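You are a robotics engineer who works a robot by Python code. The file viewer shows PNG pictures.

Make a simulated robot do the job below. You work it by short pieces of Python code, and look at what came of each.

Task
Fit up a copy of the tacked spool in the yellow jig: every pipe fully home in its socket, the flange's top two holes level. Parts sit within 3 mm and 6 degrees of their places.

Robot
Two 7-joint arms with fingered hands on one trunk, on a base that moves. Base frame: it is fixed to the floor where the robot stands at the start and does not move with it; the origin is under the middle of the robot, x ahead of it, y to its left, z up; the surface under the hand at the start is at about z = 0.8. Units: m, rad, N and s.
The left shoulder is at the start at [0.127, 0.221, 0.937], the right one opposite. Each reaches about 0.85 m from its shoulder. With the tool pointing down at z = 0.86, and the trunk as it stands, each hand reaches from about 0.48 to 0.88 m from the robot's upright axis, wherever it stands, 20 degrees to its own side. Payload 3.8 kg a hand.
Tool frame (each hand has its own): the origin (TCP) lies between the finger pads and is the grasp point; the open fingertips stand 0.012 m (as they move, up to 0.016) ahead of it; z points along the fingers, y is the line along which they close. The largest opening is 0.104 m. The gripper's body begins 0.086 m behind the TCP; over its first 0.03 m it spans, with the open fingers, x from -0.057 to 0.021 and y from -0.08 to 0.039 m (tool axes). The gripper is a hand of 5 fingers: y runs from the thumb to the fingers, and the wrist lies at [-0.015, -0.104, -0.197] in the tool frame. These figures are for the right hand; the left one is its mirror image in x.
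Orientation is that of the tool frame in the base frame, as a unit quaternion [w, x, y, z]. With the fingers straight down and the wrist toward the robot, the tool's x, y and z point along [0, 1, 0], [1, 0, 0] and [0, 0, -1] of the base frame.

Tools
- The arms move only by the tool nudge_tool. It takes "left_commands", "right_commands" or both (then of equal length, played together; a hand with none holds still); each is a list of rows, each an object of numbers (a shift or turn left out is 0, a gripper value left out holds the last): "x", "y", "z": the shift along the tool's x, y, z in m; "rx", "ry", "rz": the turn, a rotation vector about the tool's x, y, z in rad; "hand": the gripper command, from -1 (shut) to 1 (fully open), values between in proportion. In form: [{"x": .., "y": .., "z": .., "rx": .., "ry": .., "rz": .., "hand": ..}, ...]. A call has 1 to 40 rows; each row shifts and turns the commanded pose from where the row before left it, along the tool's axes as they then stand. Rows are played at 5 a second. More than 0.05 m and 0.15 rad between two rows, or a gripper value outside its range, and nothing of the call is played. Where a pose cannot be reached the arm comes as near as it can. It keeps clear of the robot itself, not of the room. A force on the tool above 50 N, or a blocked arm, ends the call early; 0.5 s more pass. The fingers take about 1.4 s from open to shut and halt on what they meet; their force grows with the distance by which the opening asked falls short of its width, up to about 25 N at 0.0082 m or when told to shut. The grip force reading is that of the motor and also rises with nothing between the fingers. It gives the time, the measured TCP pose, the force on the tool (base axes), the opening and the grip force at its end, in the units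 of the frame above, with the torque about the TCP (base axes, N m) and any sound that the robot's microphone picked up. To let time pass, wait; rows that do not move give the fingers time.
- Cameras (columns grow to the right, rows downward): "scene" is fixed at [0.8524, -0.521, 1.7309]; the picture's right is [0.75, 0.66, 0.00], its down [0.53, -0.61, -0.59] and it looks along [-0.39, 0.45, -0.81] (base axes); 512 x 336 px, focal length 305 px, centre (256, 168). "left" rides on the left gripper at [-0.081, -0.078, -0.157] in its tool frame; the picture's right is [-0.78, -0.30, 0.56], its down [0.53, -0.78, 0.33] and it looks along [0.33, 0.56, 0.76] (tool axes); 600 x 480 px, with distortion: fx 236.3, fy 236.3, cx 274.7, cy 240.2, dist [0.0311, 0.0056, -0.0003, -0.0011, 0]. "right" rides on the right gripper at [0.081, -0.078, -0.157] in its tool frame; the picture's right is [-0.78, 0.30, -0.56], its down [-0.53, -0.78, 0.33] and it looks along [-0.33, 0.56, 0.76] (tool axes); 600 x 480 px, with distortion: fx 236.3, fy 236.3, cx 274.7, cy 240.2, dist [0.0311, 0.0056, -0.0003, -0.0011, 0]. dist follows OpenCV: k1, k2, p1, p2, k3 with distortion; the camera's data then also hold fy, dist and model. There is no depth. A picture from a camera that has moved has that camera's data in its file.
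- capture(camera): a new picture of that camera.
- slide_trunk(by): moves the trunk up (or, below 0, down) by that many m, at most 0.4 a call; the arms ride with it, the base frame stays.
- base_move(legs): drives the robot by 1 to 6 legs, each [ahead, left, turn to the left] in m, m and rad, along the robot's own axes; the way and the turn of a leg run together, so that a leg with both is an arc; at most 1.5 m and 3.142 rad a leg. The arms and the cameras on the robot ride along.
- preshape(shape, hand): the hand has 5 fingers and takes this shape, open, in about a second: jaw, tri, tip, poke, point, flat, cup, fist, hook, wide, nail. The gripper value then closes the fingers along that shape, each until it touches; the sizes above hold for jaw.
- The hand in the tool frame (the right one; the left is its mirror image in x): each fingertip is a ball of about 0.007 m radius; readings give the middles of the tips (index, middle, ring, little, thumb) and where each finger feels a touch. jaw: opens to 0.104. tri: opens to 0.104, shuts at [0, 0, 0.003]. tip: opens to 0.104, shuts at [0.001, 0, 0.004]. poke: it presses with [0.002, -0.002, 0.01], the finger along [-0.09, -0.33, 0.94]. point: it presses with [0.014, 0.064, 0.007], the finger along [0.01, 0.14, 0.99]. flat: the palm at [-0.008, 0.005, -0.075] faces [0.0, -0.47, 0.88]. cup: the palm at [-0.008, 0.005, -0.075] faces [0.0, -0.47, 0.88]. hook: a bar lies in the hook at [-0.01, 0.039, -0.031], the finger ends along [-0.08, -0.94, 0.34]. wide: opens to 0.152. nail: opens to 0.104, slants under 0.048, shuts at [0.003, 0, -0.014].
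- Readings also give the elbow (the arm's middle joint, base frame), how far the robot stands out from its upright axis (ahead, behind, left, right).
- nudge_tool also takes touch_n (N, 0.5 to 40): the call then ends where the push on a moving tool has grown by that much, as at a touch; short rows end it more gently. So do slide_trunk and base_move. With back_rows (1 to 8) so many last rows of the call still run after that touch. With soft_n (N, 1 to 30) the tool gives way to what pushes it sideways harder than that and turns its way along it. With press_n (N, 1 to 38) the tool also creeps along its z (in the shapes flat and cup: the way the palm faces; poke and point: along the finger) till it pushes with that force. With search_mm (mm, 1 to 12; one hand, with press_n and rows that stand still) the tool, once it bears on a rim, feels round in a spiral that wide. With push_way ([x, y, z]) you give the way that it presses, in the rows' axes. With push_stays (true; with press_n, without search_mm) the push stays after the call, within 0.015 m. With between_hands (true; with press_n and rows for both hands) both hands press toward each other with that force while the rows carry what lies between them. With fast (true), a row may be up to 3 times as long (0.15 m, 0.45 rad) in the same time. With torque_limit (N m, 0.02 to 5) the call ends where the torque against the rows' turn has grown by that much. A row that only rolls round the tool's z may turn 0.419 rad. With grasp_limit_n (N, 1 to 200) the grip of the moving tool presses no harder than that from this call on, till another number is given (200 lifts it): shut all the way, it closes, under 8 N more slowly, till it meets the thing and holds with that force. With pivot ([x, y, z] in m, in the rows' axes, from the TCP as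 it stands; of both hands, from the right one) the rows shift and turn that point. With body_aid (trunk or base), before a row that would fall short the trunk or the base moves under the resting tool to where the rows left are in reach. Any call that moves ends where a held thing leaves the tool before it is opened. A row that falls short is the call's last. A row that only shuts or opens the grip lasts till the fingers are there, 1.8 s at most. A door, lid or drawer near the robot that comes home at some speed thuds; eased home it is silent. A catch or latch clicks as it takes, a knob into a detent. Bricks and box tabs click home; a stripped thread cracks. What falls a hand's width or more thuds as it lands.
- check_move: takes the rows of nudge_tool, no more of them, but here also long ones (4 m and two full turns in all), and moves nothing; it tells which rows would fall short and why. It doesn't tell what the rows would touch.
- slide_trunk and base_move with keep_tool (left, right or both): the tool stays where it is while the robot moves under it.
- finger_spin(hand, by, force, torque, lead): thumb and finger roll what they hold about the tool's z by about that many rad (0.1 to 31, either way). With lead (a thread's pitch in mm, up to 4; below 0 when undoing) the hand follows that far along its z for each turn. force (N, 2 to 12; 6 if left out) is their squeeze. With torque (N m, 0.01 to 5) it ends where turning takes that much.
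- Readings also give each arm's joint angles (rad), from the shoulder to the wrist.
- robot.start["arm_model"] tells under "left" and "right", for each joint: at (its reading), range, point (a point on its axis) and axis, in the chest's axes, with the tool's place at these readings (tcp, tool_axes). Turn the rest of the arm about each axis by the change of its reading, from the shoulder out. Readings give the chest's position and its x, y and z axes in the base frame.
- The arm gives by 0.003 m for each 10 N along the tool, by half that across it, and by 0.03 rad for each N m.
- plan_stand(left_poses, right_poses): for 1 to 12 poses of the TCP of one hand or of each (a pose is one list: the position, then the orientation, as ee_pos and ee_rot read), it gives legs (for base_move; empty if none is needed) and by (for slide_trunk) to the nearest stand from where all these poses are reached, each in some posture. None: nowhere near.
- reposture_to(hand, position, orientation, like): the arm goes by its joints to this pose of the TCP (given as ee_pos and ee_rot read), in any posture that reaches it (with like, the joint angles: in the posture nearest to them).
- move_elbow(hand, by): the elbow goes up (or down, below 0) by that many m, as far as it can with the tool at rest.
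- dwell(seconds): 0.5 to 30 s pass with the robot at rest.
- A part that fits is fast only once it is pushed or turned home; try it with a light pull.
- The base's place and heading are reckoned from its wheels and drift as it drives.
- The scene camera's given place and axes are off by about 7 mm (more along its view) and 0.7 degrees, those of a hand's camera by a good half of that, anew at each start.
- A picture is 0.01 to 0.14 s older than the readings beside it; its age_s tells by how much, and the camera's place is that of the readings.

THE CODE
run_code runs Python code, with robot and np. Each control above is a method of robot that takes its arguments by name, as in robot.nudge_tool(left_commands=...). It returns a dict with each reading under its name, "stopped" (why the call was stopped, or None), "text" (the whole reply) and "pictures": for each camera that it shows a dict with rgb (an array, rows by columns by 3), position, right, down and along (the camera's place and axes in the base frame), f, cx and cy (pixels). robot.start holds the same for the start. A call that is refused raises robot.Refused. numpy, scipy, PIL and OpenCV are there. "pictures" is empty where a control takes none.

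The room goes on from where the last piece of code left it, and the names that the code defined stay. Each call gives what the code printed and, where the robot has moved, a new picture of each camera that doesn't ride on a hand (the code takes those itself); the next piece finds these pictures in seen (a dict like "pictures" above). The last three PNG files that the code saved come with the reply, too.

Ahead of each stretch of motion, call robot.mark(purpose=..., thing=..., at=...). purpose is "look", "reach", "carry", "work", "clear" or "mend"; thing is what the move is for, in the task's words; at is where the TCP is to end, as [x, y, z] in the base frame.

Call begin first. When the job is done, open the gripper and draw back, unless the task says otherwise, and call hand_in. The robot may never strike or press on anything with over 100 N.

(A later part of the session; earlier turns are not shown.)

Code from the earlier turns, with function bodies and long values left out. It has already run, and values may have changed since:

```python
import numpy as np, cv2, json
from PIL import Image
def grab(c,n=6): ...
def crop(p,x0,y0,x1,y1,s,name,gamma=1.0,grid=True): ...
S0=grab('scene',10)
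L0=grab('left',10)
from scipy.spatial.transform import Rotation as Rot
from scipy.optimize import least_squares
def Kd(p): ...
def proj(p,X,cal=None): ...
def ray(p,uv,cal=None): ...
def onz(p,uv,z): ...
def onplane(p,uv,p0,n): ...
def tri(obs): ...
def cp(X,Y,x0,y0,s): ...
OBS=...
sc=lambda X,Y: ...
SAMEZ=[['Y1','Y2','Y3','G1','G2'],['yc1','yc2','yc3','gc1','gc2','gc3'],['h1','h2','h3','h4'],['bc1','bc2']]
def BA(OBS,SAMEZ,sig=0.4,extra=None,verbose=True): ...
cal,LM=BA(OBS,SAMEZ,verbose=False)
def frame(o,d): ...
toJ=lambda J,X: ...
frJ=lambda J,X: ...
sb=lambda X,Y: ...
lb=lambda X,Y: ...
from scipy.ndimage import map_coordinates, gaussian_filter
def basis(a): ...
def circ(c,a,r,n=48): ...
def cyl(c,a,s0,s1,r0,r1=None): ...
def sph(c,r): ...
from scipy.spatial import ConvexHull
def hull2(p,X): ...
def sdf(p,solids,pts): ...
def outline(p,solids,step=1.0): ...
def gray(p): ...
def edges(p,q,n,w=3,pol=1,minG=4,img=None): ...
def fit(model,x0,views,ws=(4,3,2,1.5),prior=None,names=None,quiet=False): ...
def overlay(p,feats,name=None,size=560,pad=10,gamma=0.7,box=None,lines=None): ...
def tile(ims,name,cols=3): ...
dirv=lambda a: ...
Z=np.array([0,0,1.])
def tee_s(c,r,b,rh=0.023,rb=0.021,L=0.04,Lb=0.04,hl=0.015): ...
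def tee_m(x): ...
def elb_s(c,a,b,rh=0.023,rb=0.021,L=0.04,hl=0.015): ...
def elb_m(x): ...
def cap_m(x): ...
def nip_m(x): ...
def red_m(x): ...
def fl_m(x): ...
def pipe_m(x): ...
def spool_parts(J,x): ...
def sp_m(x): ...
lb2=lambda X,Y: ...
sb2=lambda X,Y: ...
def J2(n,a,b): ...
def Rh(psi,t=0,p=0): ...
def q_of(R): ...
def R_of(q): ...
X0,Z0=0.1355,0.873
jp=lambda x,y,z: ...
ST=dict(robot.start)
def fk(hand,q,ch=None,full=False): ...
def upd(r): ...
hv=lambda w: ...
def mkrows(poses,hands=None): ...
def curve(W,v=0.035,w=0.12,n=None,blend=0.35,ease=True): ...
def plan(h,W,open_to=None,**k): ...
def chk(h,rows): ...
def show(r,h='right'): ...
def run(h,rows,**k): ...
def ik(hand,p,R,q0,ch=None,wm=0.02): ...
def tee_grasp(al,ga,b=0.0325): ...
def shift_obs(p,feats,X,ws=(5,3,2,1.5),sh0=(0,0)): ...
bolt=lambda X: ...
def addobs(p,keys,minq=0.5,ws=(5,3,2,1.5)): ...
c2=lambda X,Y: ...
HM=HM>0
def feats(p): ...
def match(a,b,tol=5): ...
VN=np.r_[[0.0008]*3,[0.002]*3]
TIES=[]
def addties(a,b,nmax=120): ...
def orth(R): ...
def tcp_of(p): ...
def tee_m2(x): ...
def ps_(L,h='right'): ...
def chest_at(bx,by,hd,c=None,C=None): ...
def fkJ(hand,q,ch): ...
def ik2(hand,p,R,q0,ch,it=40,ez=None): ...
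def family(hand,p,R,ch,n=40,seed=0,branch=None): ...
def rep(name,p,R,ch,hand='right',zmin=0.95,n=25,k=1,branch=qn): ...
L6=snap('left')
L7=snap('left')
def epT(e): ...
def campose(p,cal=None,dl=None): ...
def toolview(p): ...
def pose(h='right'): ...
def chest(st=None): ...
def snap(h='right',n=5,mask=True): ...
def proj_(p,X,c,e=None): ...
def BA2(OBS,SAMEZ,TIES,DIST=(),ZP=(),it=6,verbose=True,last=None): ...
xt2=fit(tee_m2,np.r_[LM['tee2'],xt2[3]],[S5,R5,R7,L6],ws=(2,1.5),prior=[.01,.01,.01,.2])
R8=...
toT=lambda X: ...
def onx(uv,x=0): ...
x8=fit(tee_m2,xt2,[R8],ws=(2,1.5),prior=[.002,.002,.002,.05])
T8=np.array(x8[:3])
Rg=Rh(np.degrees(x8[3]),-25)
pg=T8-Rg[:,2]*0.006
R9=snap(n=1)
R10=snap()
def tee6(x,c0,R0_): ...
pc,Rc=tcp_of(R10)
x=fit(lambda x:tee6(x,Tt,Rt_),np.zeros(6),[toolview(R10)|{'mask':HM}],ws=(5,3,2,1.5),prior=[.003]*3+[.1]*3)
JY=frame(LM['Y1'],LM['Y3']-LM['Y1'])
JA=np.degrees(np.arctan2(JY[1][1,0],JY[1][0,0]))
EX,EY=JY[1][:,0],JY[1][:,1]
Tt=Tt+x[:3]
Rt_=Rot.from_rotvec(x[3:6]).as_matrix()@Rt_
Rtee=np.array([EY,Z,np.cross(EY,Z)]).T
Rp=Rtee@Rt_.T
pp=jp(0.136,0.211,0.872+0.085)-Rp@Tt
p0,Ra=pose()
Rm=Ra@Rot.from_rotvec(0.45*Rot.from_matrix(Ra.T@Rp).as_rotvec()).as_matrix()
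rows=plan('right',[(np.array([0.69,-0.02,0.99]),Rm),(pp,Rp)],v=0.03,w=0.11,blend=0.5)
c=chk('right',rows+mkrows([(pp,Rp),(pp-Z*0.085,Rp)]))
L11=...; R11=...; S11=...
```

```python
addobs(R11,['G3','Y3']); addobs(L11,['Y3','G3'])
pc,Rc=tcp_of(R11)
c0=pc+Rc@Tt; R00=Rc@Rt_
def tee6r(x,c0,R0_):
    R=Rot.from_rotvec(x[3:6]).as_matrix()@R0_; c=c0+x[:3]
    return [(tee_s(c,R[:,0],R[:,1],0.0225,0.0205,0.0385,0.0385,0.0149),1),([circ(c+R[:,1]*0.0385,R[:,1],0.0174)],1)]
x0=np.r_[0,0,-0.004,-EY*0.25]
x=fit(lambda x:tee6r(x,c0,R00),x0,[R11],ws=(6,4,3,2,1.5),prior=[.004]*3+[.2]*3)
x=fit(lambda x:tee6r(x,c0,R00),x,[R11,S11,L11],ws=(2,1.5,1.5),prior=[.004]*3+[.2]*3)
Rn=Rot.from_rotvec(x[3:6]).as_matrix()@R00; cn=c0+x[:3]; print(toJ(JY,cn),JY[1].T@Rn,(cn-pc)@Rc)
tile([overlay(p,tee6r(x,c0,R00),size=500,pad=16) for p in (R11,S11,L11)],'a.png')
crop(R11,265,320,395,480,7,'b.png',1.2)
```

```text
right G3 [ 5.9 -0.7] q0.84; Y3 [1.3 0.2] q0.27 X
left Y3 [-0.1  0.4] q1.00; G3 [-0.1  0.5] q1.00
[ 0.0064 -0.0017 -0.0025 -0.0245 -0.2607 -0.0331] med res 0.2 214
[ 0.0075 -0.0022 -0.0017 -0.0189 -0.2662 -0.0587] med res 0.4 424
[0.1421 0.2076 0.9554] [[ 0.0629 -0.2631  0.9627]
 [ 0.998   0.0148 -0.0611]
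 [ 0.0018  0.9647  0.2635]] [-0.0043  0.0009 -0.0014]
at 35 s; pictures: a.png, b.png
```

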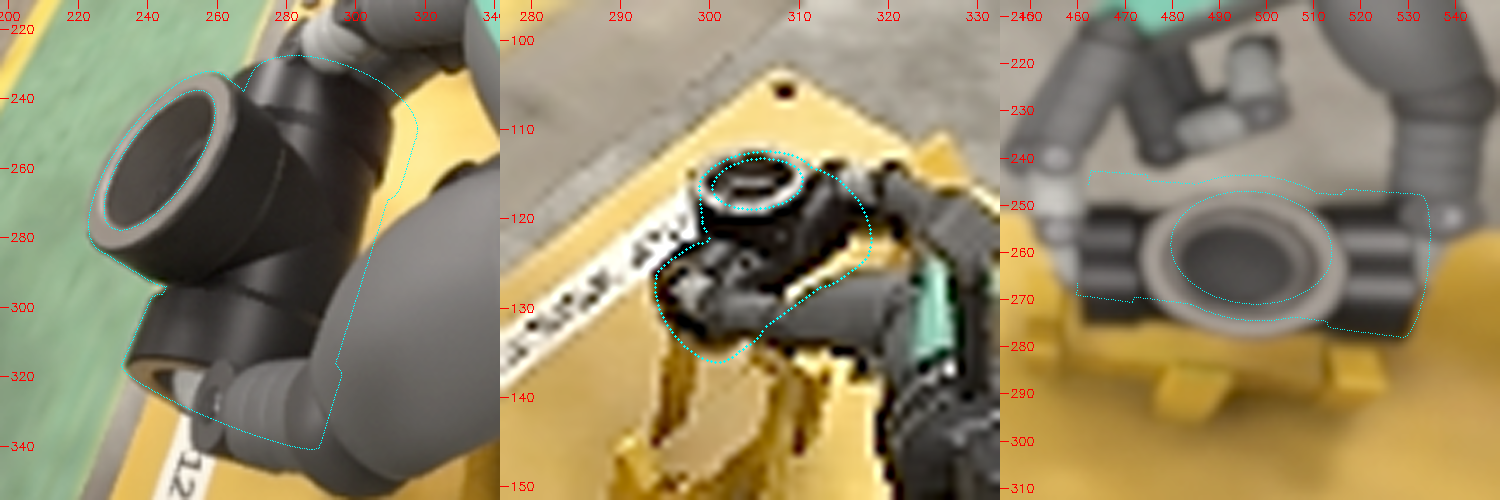

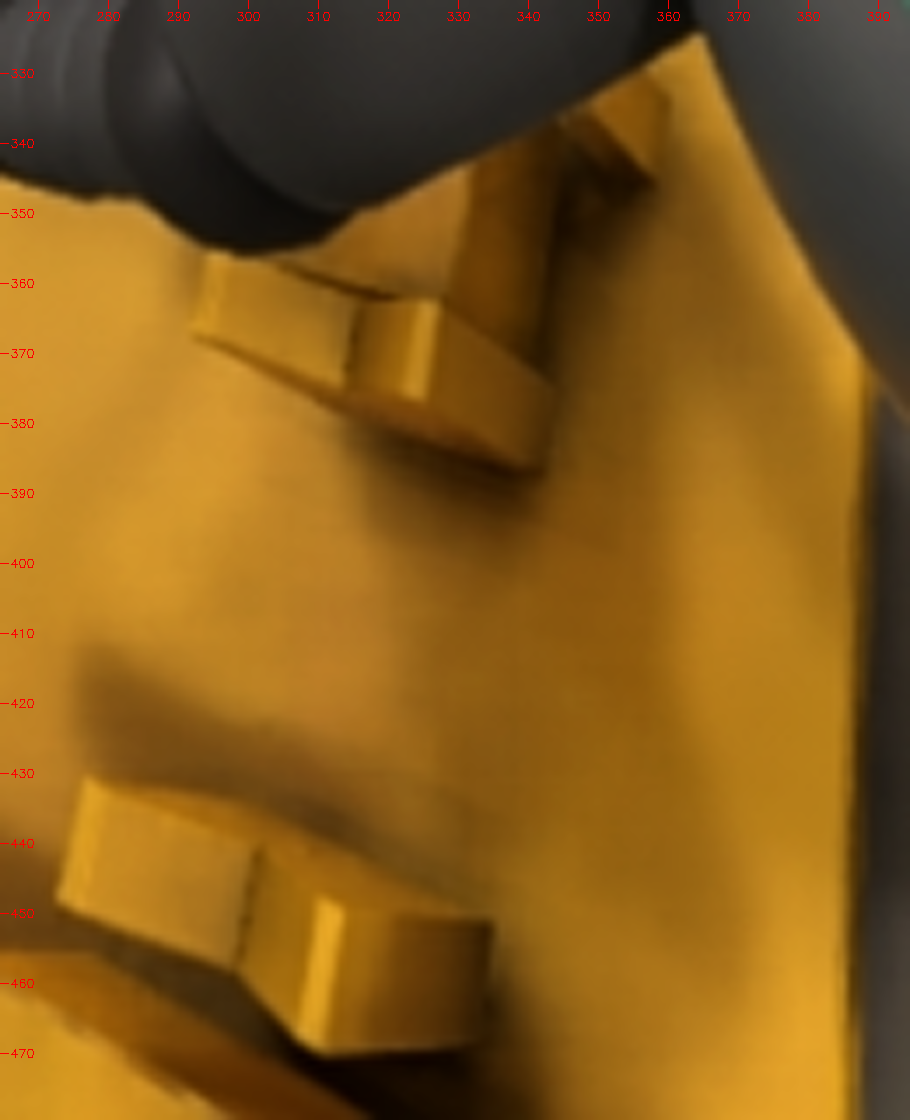

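```python
ZP_=0.8108
def prism(poly,axis,a,b):
    # poly: list of (u,z); axis 'y': u=x, extruded along y; axis 'x': u=y
    V=[([u,t,z] if axis=='y' else [t,u,z]) for t in (a,b) for u,z in poly]; n=len(poly)
    E=[(i,(i+1)%n) for i in range(n)]+[(n+i,n+(i+1)%n) for i in range(n)]+[(i,n+i) for i in range(n)]
    return np.array(V,float),E
def vblock(c,w,wn,zt,zn,axis,a,b,zp):
    out=[]
    for s in (-1,1):
        V,E=prism([(c,zp),(c+s*w,zp),(c+s*w,zt),(c+s*wn,zt),(c,zn)],axis,a,b)
        out.append((V,[e for e in E if not(set(i%5 for i in e)<={0,4} and 0 in [i%5 for i in e])]))
    return out
def box(x0,x1,y0,y1,z0,z1): return [prism([(x0,z0),(x1,z0),(x1,z1),(x0,z1)],'y',y0,y1)]
JP=dict(xc=0.136,w=0.018,wn=0.016,zt=0.861,zn=0.849,th=0.012,y1=0.104,y2=0.167,y3=0.255,y4=0.361,zp=0.8108,
 tpw=0.0135,zpad=0.848,fi=0.0235,fo=0.031,fy=0.211,fw=0.006,fz=0.903,
 ex0=0.097,ex1=0.159,ey0=0.004,ey1=0.086,wx0=0.159,wx1=0.165,wy0=0.028,wy1=0.085,wz=0.874,
 ay=0.047,ax0=0.046,ax1=0.087,cx0=-0.005,cx1=0.04,cw=0.011,dy=0.0)
def jig(P):
    P=type('o',(),P); S=[]
    for y in (P.y1,P.y2,P.y3,P.y4): S+=vblock(P.xc,P.w,P.wn,P.zt,P.zn,'y',y-P.th/2,y+P.th/2,P.zp)
    S+=box(P.xc-P.tpw,P.xc+P.tpw,P.y2+P.th/2,P.y3-P.th/2,P.zp,P.zpad)
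    for s in (-1,1): S+=box(P.xc+s*P.fi,P.xc+s*P.fo,P.fy-P.fw,P.fy+P.fw,P.zp,P.fz)
    S+=box(P.ex0,P.ex1,P.ey0,P.ey1,P.zp,P.zpad)+box(P.wx0,P.wx1,P.wy0,P.wy1,P.zp,P.wz)
    S+=vblock(P.ay,P.w,P.wn,P.zt,P.zn,'x',P.ax0,P.ax1,P.zp)+box(P.cx0,P.cx1,P.ay-P.cw,P.ay+P.cw,P.zp,P.zpad)
    return S
def jig_pts(P,n=10):
    t=np.linspace(0.15,0.85,n)[:,None]; A=[];T=[]
    for V,E in jig(P):
        for i,j in E: A.append(V[i]*(1-t)+V[j]*t); T.append(np.tile(V[j]-V[i],(n,1)))
    return np.concatenate(A),np.concatenate(T)
def visible(P,A,o):
    vis=np.ones(len(A),bool); D=o-A
    for V,E in jig(P):
        eq=ConvexHull(V).equations; num=-(A@eq[:,:3].T+eq[:,3]+0.0002); den=D@eq[:,:3].T
        with np.errstate(divide='ignore',invalid='ignore'): t=num/den
        t0=np.max(np.where(den<0,t,0),1); t1=np.min(np.where(den>0,t,1),1); vis&=~(t0<t1)
    return vis
def jig_overlay(p,P,box_,size=900,gamma=1.0):
    A,T=jig_pts(P,14); o=toJ(JY,campose(p)[0]); v=visible(P,A,o); q=proj(p,frJ(JY,A[v]))
    x0,y0,x1,y1=box_; s=size/(x1-x0); b=crop(p,*box_,s,None,gamma)
    for u in q: cv2.circle(b,(int((u[0]-x0+.5)*s),int((u[1]-y0+.5)*s)),1,(0,60,255),-1)
    return b
BA2(OBS,SAMEZ,TIES,it=4,last=[R11,L11]); JY=frame(LM['Y1'],LM['Y3']-LM['Y1']); print(LM['Y1'],toJ(JY,LM['Y2']),toJ(JY,LM['Y3']))
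Image.fromarray(jig_overlay(R11,JP,(160,320,400,480),1300)).save('a.png')
Image.fromarray(jig_overlay(L7,JP,(380,230,600,340),1400)).save('b.png')
Image.fromarray(jig_overlay(L0,JP,(300,285,510,435),1300)).save('c.png')
```

```text
scene [ 0.0047  0.0003 -0.0078  0.0011  0.0129  0.0005] sd [0.0024 0.0022 0.0018 0.0021 0.0023 0.0018]
left [ 0.0008 -0.0011 -0.0007 -0.0022 -0.002   0.0002] sd [0.0015 0.0013 0.0012 0.0021 0.0022 0.0018]
right [ 0.0001  0.0007 -0.0008 -0.0087 -0.0005 -0.0033] sd [0.0005 0.0006 0.0008 0.0016 0.0016 0.0013]
EP {0: array([-0.,  0., -0.]), 1: array([ 0.0007, -0.0013,  0.0088])}
left dl [ 0.0001 -0.0003 -0.0001  0.0013  0.0003 -0.0005] n 2 med 0.06 []
right dl [-0.0003 -0.      0.0003 -0.0002 -0.0011 -0.0001] n 1 med 0.04 []
[ 0.3451 -0.0156  0.8141] [0.1822 0.0003 0.8141] [-0.      0.4328  0.8141]
at 35 s; pictures: a.png, b.png, c.png
```

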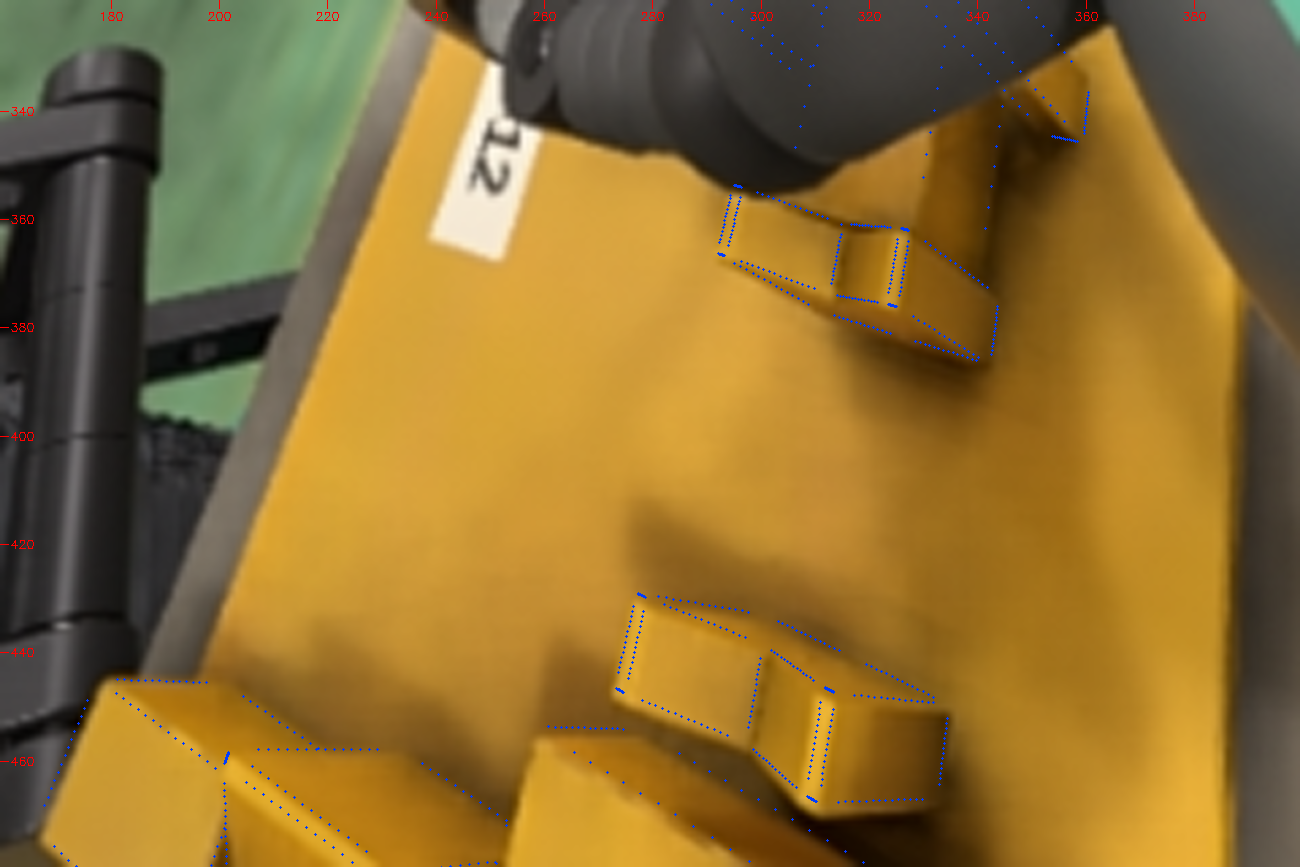

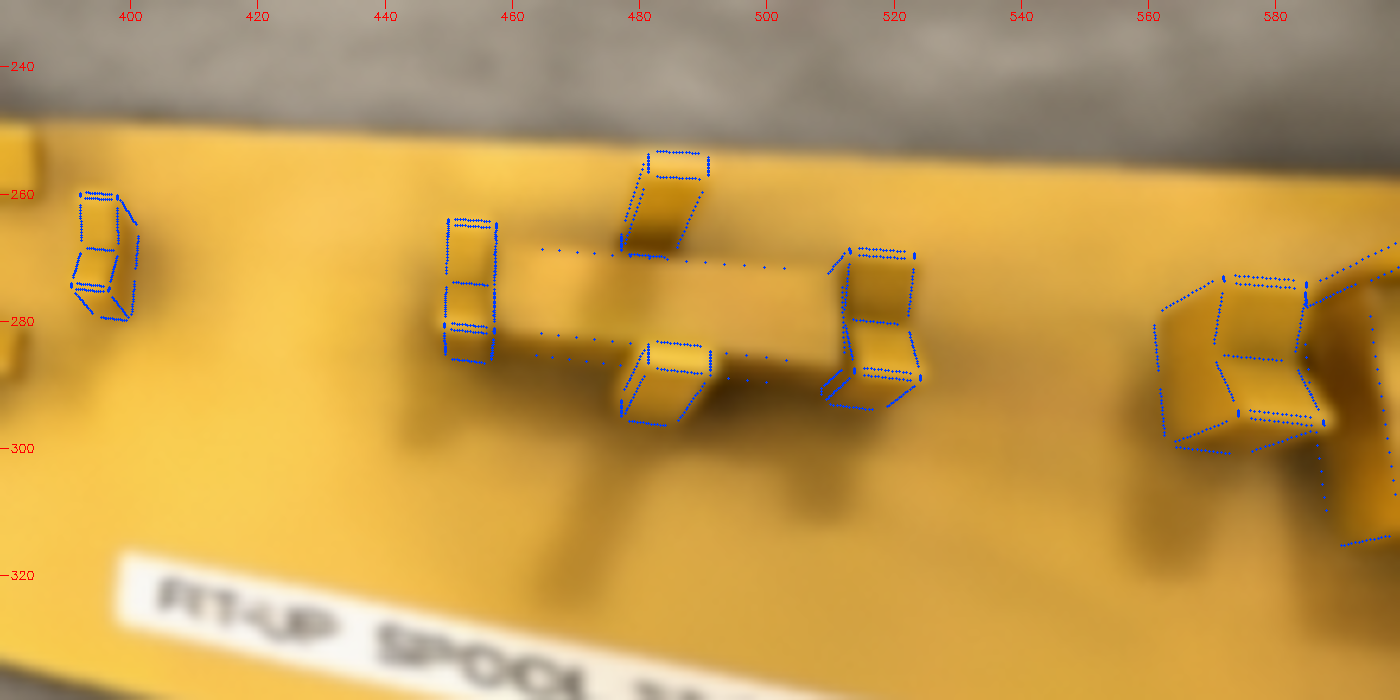

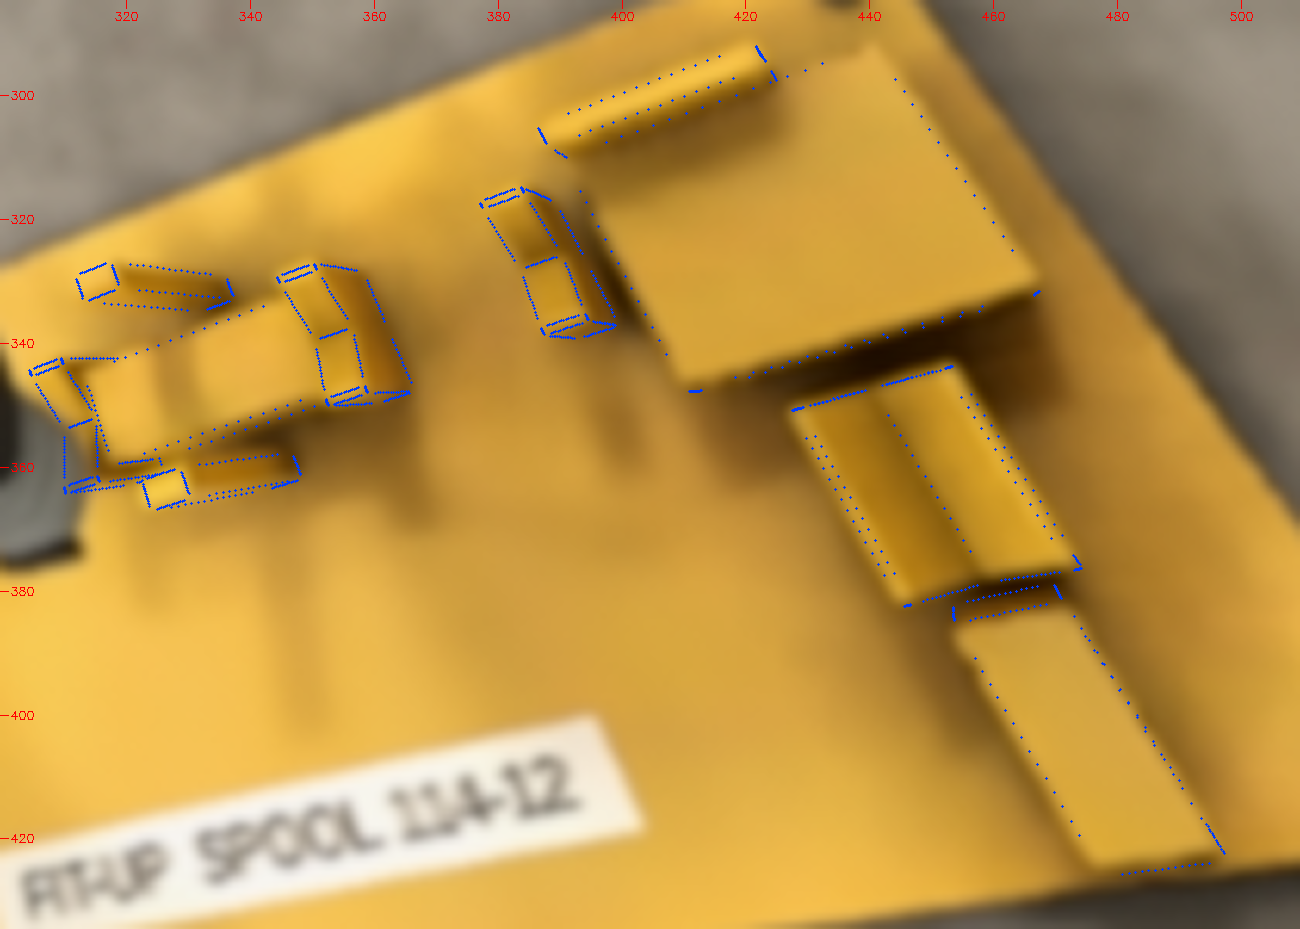

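```python
def jig_edges(p,P,w,extra_mask=None):
    A,T=jig_pts(P); o=toJ(JY,campose(p)[0]); v=visible(P,A,o); idx=np.where(v)[0]
    q=proj(p,frJ(JY,A[idx])); t=proj(p,frJ(JY,A[idx]+T[idx]*0.01))-q; L=np.linalg.norm(t,axis=1)*100; t/=np.linalg.norm(t,axis=1)[:,None]; n=np.c_[t[:,1],-t[:,0]]
    H,W=p['rgb'].shape[:2]; front=(frJ(JY,A[idx])-campose(p)[0])@campose(p)[1][:,2]>0.04
    ok=front&(q[:,0]>4)&(q[:,0]<W-5)&(q[:,1]>4)&(q[:,1]<H-5)&(L>4)
    idx,q,n,L=idx[ok],q[ok],n[ok],L[ok]
    rgb=p['rgb'].astype(float); yel=(rgb[...,0]-rgb[...,2])/(rgb[...,0]+rgb[...,2]+1)>0.35
    yel=cv2.erode(yel.astype(np.uint8),np.ones((5,5),np.uint8))>0
    qi=np.round(q).astype(int); ok=yel[qi[:,1],qi[:,0]]; idx,q,n,L=idx[ok],q[ok],n[ok],L[ok]
    g=gray(p); s=np.arange(-w-0.5,w+0.51,0.1); xy=q[:,None]+n[:,None]*s[None,:,None]
    I=map_coordinates(g,[xy[...,1],xy[...,0]],order=3,mode='nearest'); G=np.abs(I[:,10:]-I[:,:-10]); ss=s[5:-5]; k=np.argmax(G,1); gm=G.max(1)
    ok=(gm>3)&(k>0)&(k<len(ss)-1)
    return idx[ok],(q+n*ss[k][:,None])[ok],n[ok],(np.minimum(gm/10,1)*np.minimum(np.sqrt(L/15),1))[ok]
def jig_fit(views,free,P,ws=(2.5,1.5,1.2),vfree=True):
    P=dict(P); P0=dict(P); d0=[v.get('dl',0)+np.zeros(6) for v in views]
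    for w in ws:
        E=[jig_edges(v,P,w) for v in views]
        def f(x):
            Q=dict(P); Q.update(zip(free,x)); A=frJ(JY,jig_pts(Q)[0]) if free else A0; r=[(x[:len(free)]-[P0[k] for k in free])/0.003*0.5]
            for i,(v,(idx,e,n,wt)) in enumerate(zip(views,E)):
                dl=x[len(free)+6*i:len(free)+6*i+6]
                r+= [np.sum((proj({**v,'dl':dl},A[idx])-e)*n,1)*wt*(0.5 if v['cam']!='right' else 1),(dl-(d0[i] if v.get('fixed') else 0))/(v.get('vn',VN)*(0.05 if v['cam']=='scene' else 1))*0.7]
            return np.concatenate(r)
        A0=frJ(JY,jig_pts(P)[0])
        s=least_squares(f,np.r_[[P[k] for k in free],np.concatenate([v.get('dl',0)+np.zeros(6) for v in views])],loss='soft_l1',f_scale=0.4,x_scale=1e-3,max_nfev=12)
        P.update(zip(free,s.x))
        for i,v in enumerate(views): v['dl']=s.x[len(free)+6*i:len(free)+6*i+6].copy()
    print([(len(e[0]),v['dl']) for v,e in zip(views,E)],'med',np.median(np.abs(s.fun)))
    return P
JP=jig_fit([R11,L0,L6,L7,S0],[k for k in JP if k!='dy'],JP)
print({k:round(float(v),4) for k,v in JP.items()})
Image.fromarray(jig_overlay(R11,JP,(160,320,400,480),1300)).save('b.png')
L11['dl']=L7['dl'].copy(); jig_fit([L11],[],JP)
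pc,Rc=tcp_of(R11); c0=pc+Rc@Tt; R00=Rc@Rt_
def tee6r(x,c0,R0_):
    R=Rot.from_rotvec(x[3:6]).as_matrix()@R0_; c=c0+x[:3]
    return [(tee_s(c,R[:,0],R[:,1],0.0225,0.0205,0.0385,0.0385,0.0149),1),([circ(c+R[:,1]*0.0385,R[:,1],0.0174)],1)]
nm=lambda p:{k:v for k,v in p.items() if k!='mask'}
x=fit(lambda x:tee6r(x,c0,R00),np.r_[0,0,-0.004,-EY*0.12],[nm(R11),nm(L11),S11],ws=(4,3,2,1.5),prior=[.004]*3+[.2]*3)
Rn=Rot.from_rotvec(x[3:6]).as_matrix()@R00; cn=c0+x[:3]; print(toJ(JY,cn),JY[1].T@Rn,(cn-pc)@Rc)
tile([overlay(p,tee6r(x,c0,R00),size=500,pad=16) for p in (R11,S11,L11)],'a.png')
```

```text
[(389, array([-0.0003,  0.0002,  0.0007,  0.0004, -0.0014,  0.0001])), (814, array([-0.0002,  0.0001, -0.0002, -0.0015, -0.0002,  0.0002])), (681, array([ 0.0002, -0.    , -0.0001, -0.0011,  0.0006, -0.001 ])), (557, array([-0.    , -0.0001, -0.0001, -0.0001,  0.0007, -0.0008])), (491, array([ 0.,  0.,  0., -0.,  0.,  0.]))] med 0.10775064708415671
{'xc': 0.1361, 'w': 0.018, 'wn': 0.018, 'zt': 0.8616, 'zn': 0.8484, 'th': 0.0121, 'y1': 0.103, 'y2': 0.1662, 'y3': 0.2548, 'y4': 0.3616, 'zp': 0.8105, 'tpw': 0.0137, 'zpad': 0.8473, 'fi': 0.0236, 'fo': 0.0302, 'fy': 0.2111, 'fw': 0.0071, 'fz': 0.9037, 'ex0': 0.0977, 'ex1': 0.162, 'ey0': 0.0023, 'ey1': 0.0854, 'wx0': 0.1586, 'wx1': 0.1652, 'wy0': 0.0276, 'wy1': 0.0846, 'wz': 0.8732, 'ay': 0.0469, 'ax0': 0.0463, 'ax1': 0.0877, 'cx0': -0.004, 'cx1': 0.0388, 'cw': 0.0117, 'dy': 0.0}
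[(478, array([ 0.0002, -0.0001,  0.    ,  0.0003,  0.0004, -0.0006]))] med 0.11709475516302945
[ 0.0031 -0.0001 -0.004  -0.0258 -0.2153  0.0506] med res 0.29 698
[0.1355 0.2094 0.9527] [[-0.0461 -0.214   0.9757]
 [ 0.9987  0.0116  0.0497]
 [-0.022   0.9768  0.2132]] [-0.0046  0.0028  0.0036]
at 35 s; pictures: b.png, a.png
```

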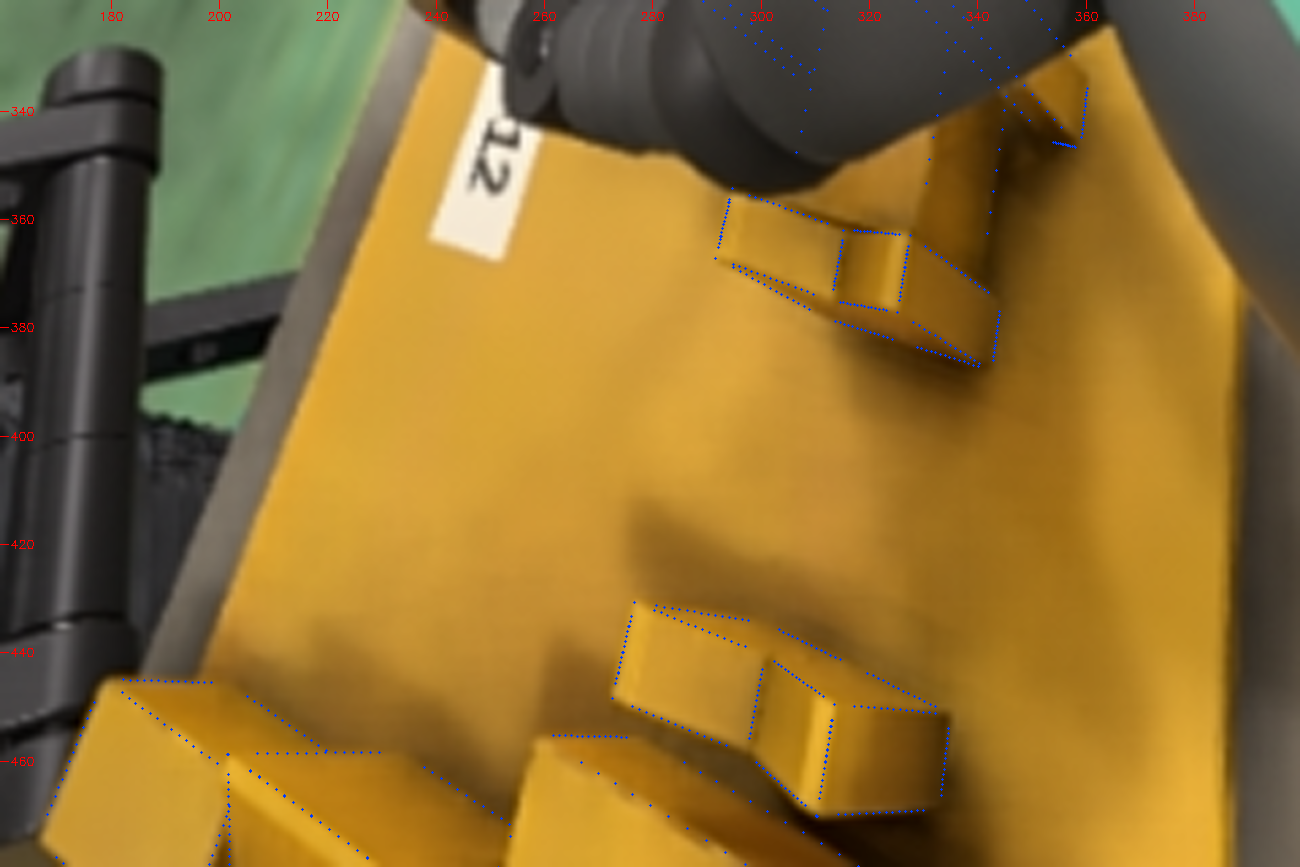

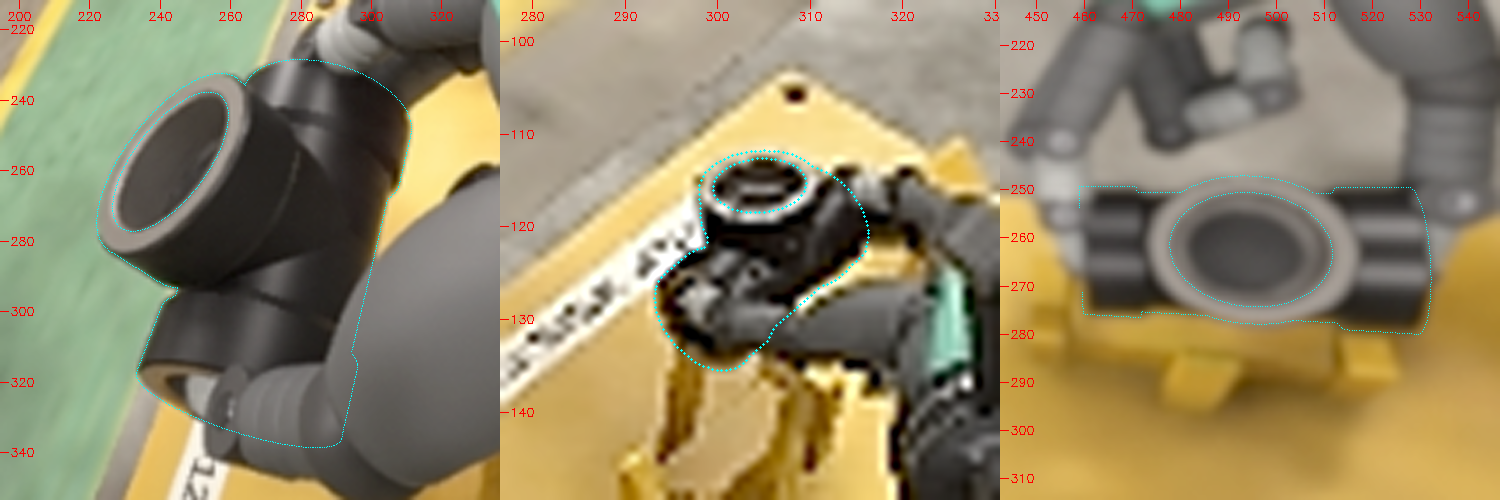

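```python
JP['wn']=0.0165; JP['ex1']=0.159; JP['y3']=0.2555
X0=0.1361; YT=0.211; Z0=0.870
EX,EY=JY[1][:,0],JY[1][:,1]; JA=np.degrees(np.arctan2(JY[1][1,0],JY[1][0,0]))
Tt=(cn-pc)@Rc; Rt_=Rc.T@Rn
Rtee=np.array([EY,Z,np.cross(EY,Z)]).T
Rp=Rtee@Rt_.T; pp=jp(X0,YT,Z0)-Rp@Tt; print(Rp,pp)
q=np.array(ST['right_joint angles'])
def track(hand,poses,q):
    for p,R in poses: q,e,pts=ik2(hand,p,R,q,chest())
    return q,e,pts
for zz in (0.03,0):
    q2,e,pts=track('right',curve([pose(),(pp+Z*zz,Rp)],n=6),q); print(q2,e); print(pts[3:])
    a,b=pts[4],pts[5]; t=np.linspace(0,1,50)[:,None]; L=a+(b-a)*t; print('axis to nipple top',np.linalg.norm(L-LM['thin'],axis=1).min())
P_,Rt,pts,axs=fk('right',q,chest(),True)
b=crop(S11,200,100,360,220,8,None,0.7)
for i in range(3,7):
    for a_,b_ in [(pts[i]-axs[i]*0.04,pts[i]+axs[i]*0.04)]+([(pts[4],pts[5])] if i==4 else []):
        u=(proj(S11,np.array([a_,b_]))-[200,100]+0.5)*8; cv2.line(b,tuple(map(int,u[0])),tuple(map(int,u[1])),(255,0,0),2)
Image.fromarray(b).save('a.png'); crop(L11,380,60,600,300,5,'b.png',0.7)
```

```text
[[-0.199   0.0806 -0.9767]
 [ 0.0442  0.9963  0.0732]
 [ 0.979  -0.0286 -0.2018]] [0.4974 0.1828 0.8753]
[ 1.3127  0.6591 -1.2135  0.9918  2.6304 -1.5253 -0.2413] 4.4828663697800865e-05
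[[ 0.4522 -0.1625  0.991 ]
 [ 0.5403 -0.1033  0.966 ]
 [ 0.6846  0.0636  0.9334]
 [ 0.6444  0.0999  0.9236]]
axis to nipple top 0.06971740897259132
[ 1.2809  0.6177 -1.2249  0.914   2.6192 -1.5436 -0.3057] 9.087913687384377e-05
[[ 0.4484 -0.1525  0.9805]
 [ 0.537  -0.0972  0.9492]
 [ 0.6846  0.0636  0.9034]
 [ 0.6443  0.0999  0.8936]]
axis to nipple top 0.044701206958765616
at 35 s; pictures: a.png, b.png
```

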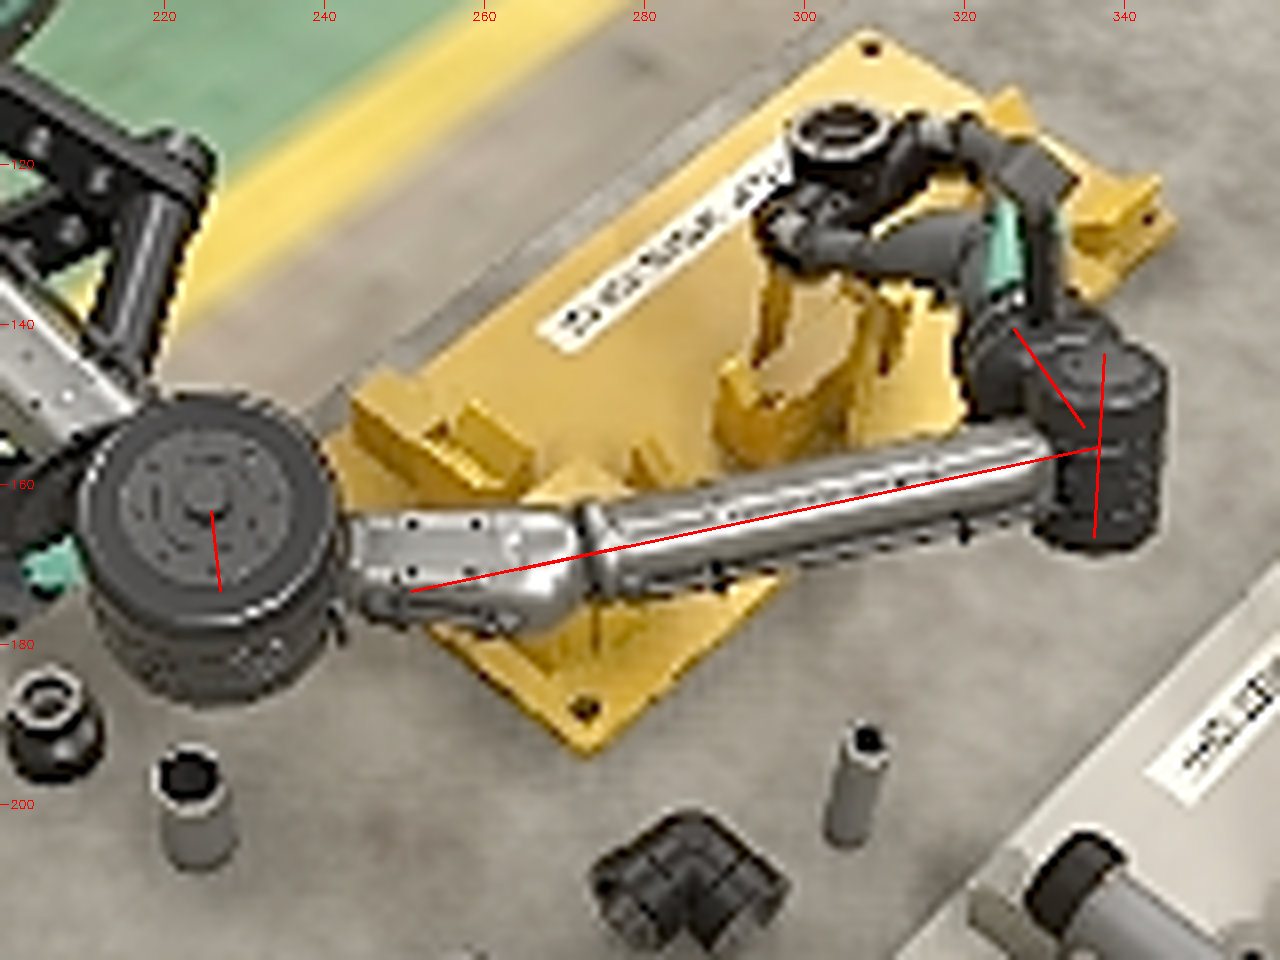

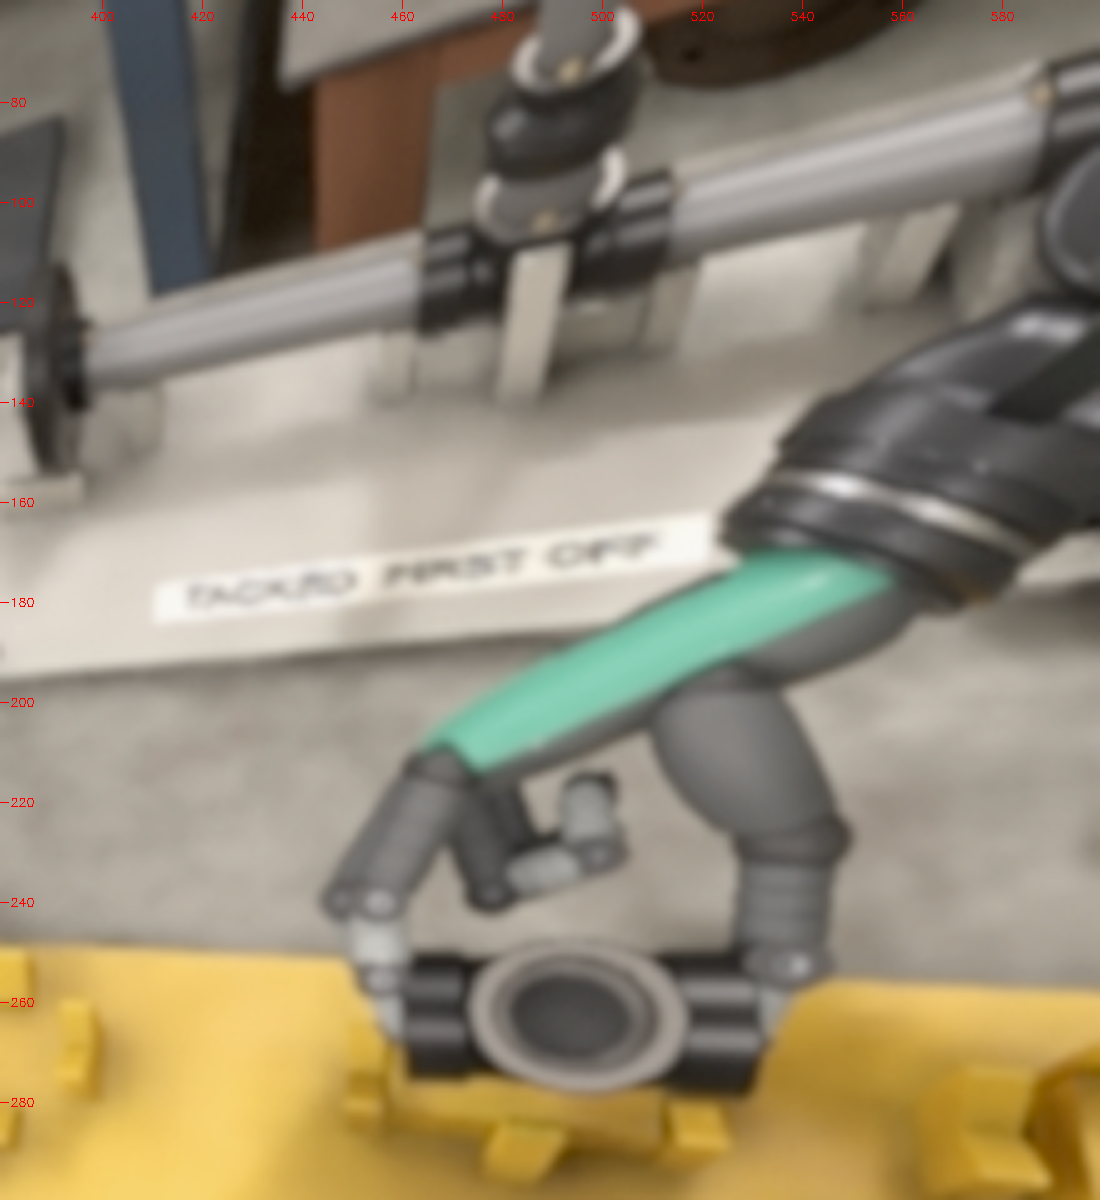

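```python
def localize(p):
    jig_fit([p],[],JP,ws=(3,1.5,1.2)); return p
def look3(left=True):
    R=localize(snap()); L=snap('left')
    if left: localize(L)
    return R,L,grab('scene',5)
def fit_tee(views,c0,R00,pr=(0.003,0.1),ws=(3,2,1.5)):
    x=fit(lambda x:tee6r(x,c0,R00),np.zeros(6),[nm(v) for v in views],ws=ws,prior=[pr[0]]*3+[pr[1]]*3,quiet=True)
    Rn=Rot.from_rotvec(x[3:6]).as_matrix()@R00; cn=c0+x[:3]; M=JY[1].T@Rn
    print('tee',toJ(JY,cn),'run yaw/pitch',np.degrees([M[0,0],M[2,0]]),'branch lean x',np.degrees(M[0,1]))
    tile([overlay(p,tee6r(x,c0,R00),size=500,pad=16) for p in views],'a.png'); return cn,Rn
rows=mkrows(curve([(pc,Rc),(pp+Z*0.045,Rp)],n=6))
r=run('right',rows+[{}]); print(ST['right_elbow'])
R12,L12,S12=look3(); pc,Rc=tcp_of(R12)
cn,Rn=fit_tee([R12,L12,S12],pc+Rc@Tt,Rc@Rt_)
crop(S12,270,130,360,220,10,'b.png',0.8)
```

```text
t 36.8 stop: None | right [0.4968 0.1819 0.92  ] J [0.1381 0.2073 0.92  ] open 0.0556 grip 19.7 F [0.0, 0.4, -4.5] M [0.01, -0.02, 0.01] q [1.257, 0.651, -1.052, 1.033, 2.522, -1.552, -0.161]
    right_touch: [[0.0095, 0.041, -0.0148], [-0.0097, 0.0286, 0.003], -, -, [0.0001, -0.0348, -0.0194]]
    right joints allow a turn about the tool's z of: [1.92, -0.698]
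[0.4457, -0.166, 0.9811]
[(250, array([ 0.0004, -0.0002,  0.0003,  0.0001, -0.0004,  0.0006]))] med 0.2385504315468363
[(467, array([ 0.0001, -0.0001, -0.0002, -0.0003,  0.0006, -0.0027]))] med 0.13474790564463365
tee [0.1366 0.2106 0.915 ] run yaw/pitch [-0.8447 -0.1147] branch lean x -1.372968115066304
at 37 s; pictures: scene, a.png, b.png
```

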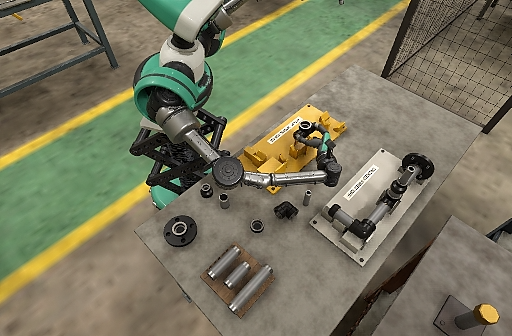

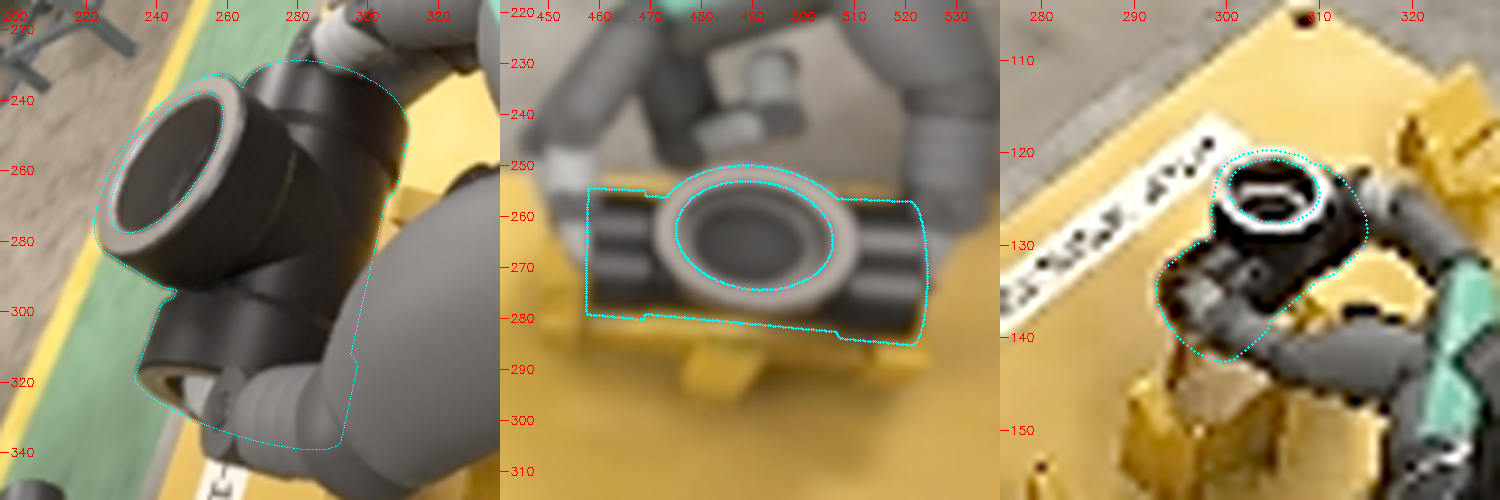

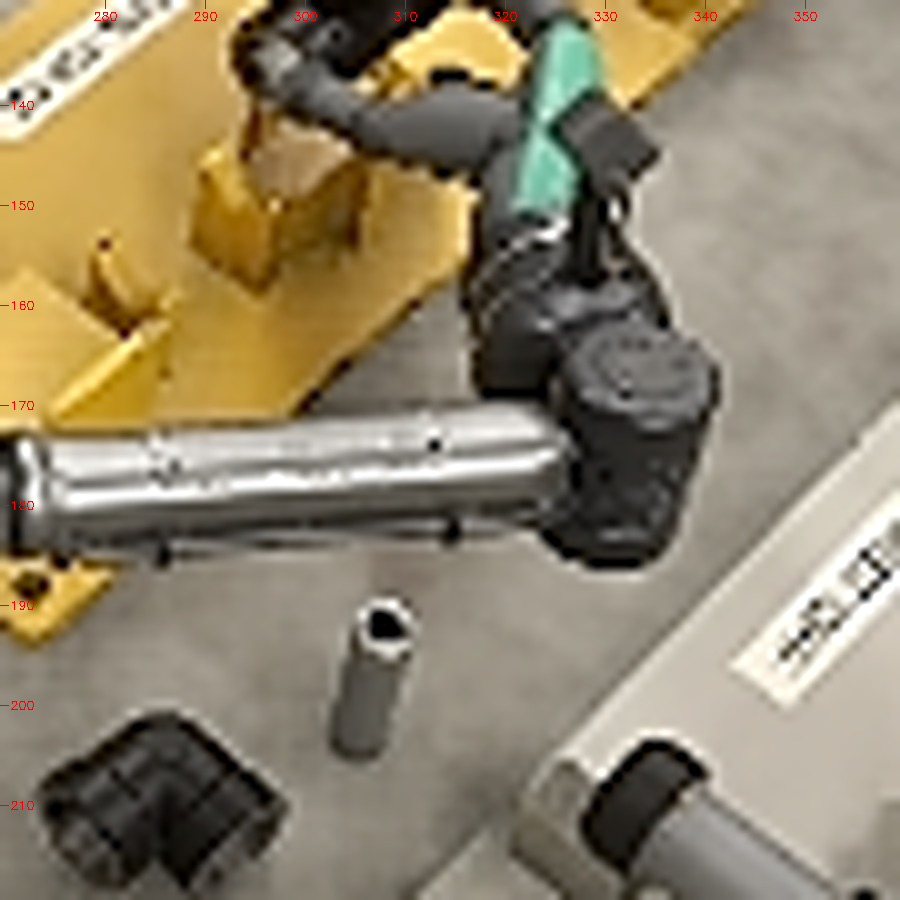

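```python
Tt=(cn-pc)@Rc; Rt_=Rc.T@Rn
r=upd(robot.move_elbow(hand='right',by=0.045)); show(r); print(ST['right_elbow'])
R13=localize(snap()); pc,Rc=tcp_of(R13)
Rp=Rtee@Rt_.T; pp=jp(X0,YT,Z0)-Rp@Tt
print(toJ(JY,pc+Rc@Tt))
ps=curve([(pc,Rc),(pp+Z*0.03,Rp)],n=2)+[(pp+Z*z,Rp) for z in (0.023,0.017,0.012,0.008,0.005,0.002,0.0,-0.002)]
r=run('right',mkrows(ps),touch_n=3.5); print(ST['right_elbow'])
R14,L14,S14=look3(); pc,Rc=tcp_of(R14)
cn,Rn=fit_tee([R14,L14,S14],pc+Rc@Tt,Rc@Rt_)
crop(S14,270,130,360,220,10,'b.png',0.8)
```

```text
t 37.9 stop: None | right [0.4967 0.1819 0.92  ] J [0.138  0.2073 0.92  ] open 0.0554 grip 20.2 F [0.1, 0.0, -5.2] M [-0.01, 0.02, 0.01] q [1.459, 0.702, -1.457, 1.03, 2.815, -1.485, -0.297]
    right_touch: [[0.0083, 0.0417, -0.0149], [-0.0085, 0.0287, 0.0035], -, -, [0.0014, -0.0346, -0.0189]]
[0.4603, -0.1706, 1.0226]
[(238, array([ 0.0004, -0.0004,  0.0002,  0.0001, -0.    ,  0.0007]))] med 0.23093090138331046
[0.1366 0.2107 0.9151]
t 40.5 stop: stopped in row 9 (right hand): the force on the tool changed by as much as was asked; the commanded pose now lies on the row's line, as far along as the tool got | right [0.4964 0.1831 0.8837] J [0.1376 0.2085 0.8837] open 0.0551 grip 19.6 F [-1.0, 0.5, -0.9] M [0.1, -0.01, 0.04] q [1.293, 0.641, -1.257, 0.944, 2.674, -1.522, -0.302]
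    right_touch: [[0.0091, 0.041, -0.0147], [-0.0093, 0.0282, 0.0034], -, -, [-0.0004, -0.0344, -0.0189]]
    right joints allow a turn about the tool's z of: [1.92, -0.524]
    stopped in row 9 (right hand): the force on the tool changed by as much as was asked; the commanded pose now lies on the row's line, as far along as the tool got
[0.448, -0.162, 0.9844]
[(303, array([-0.0005, -0.0002,  0.0001,  0.0003,  0.0018,  0.0033]))] med 0.27467324072540433
[(384, array([ 0.    , -0.0001, -0.0002, -0.0004,  0.0005, -0.0026]))] med 0.11067497798216755
tee [0.1361 0.2112 0.8792] run yaw/pitch [0.1051 0.7511] branch lean x -0.4189113076642
at 40 s; pictures: scene, a.png, b.png
```

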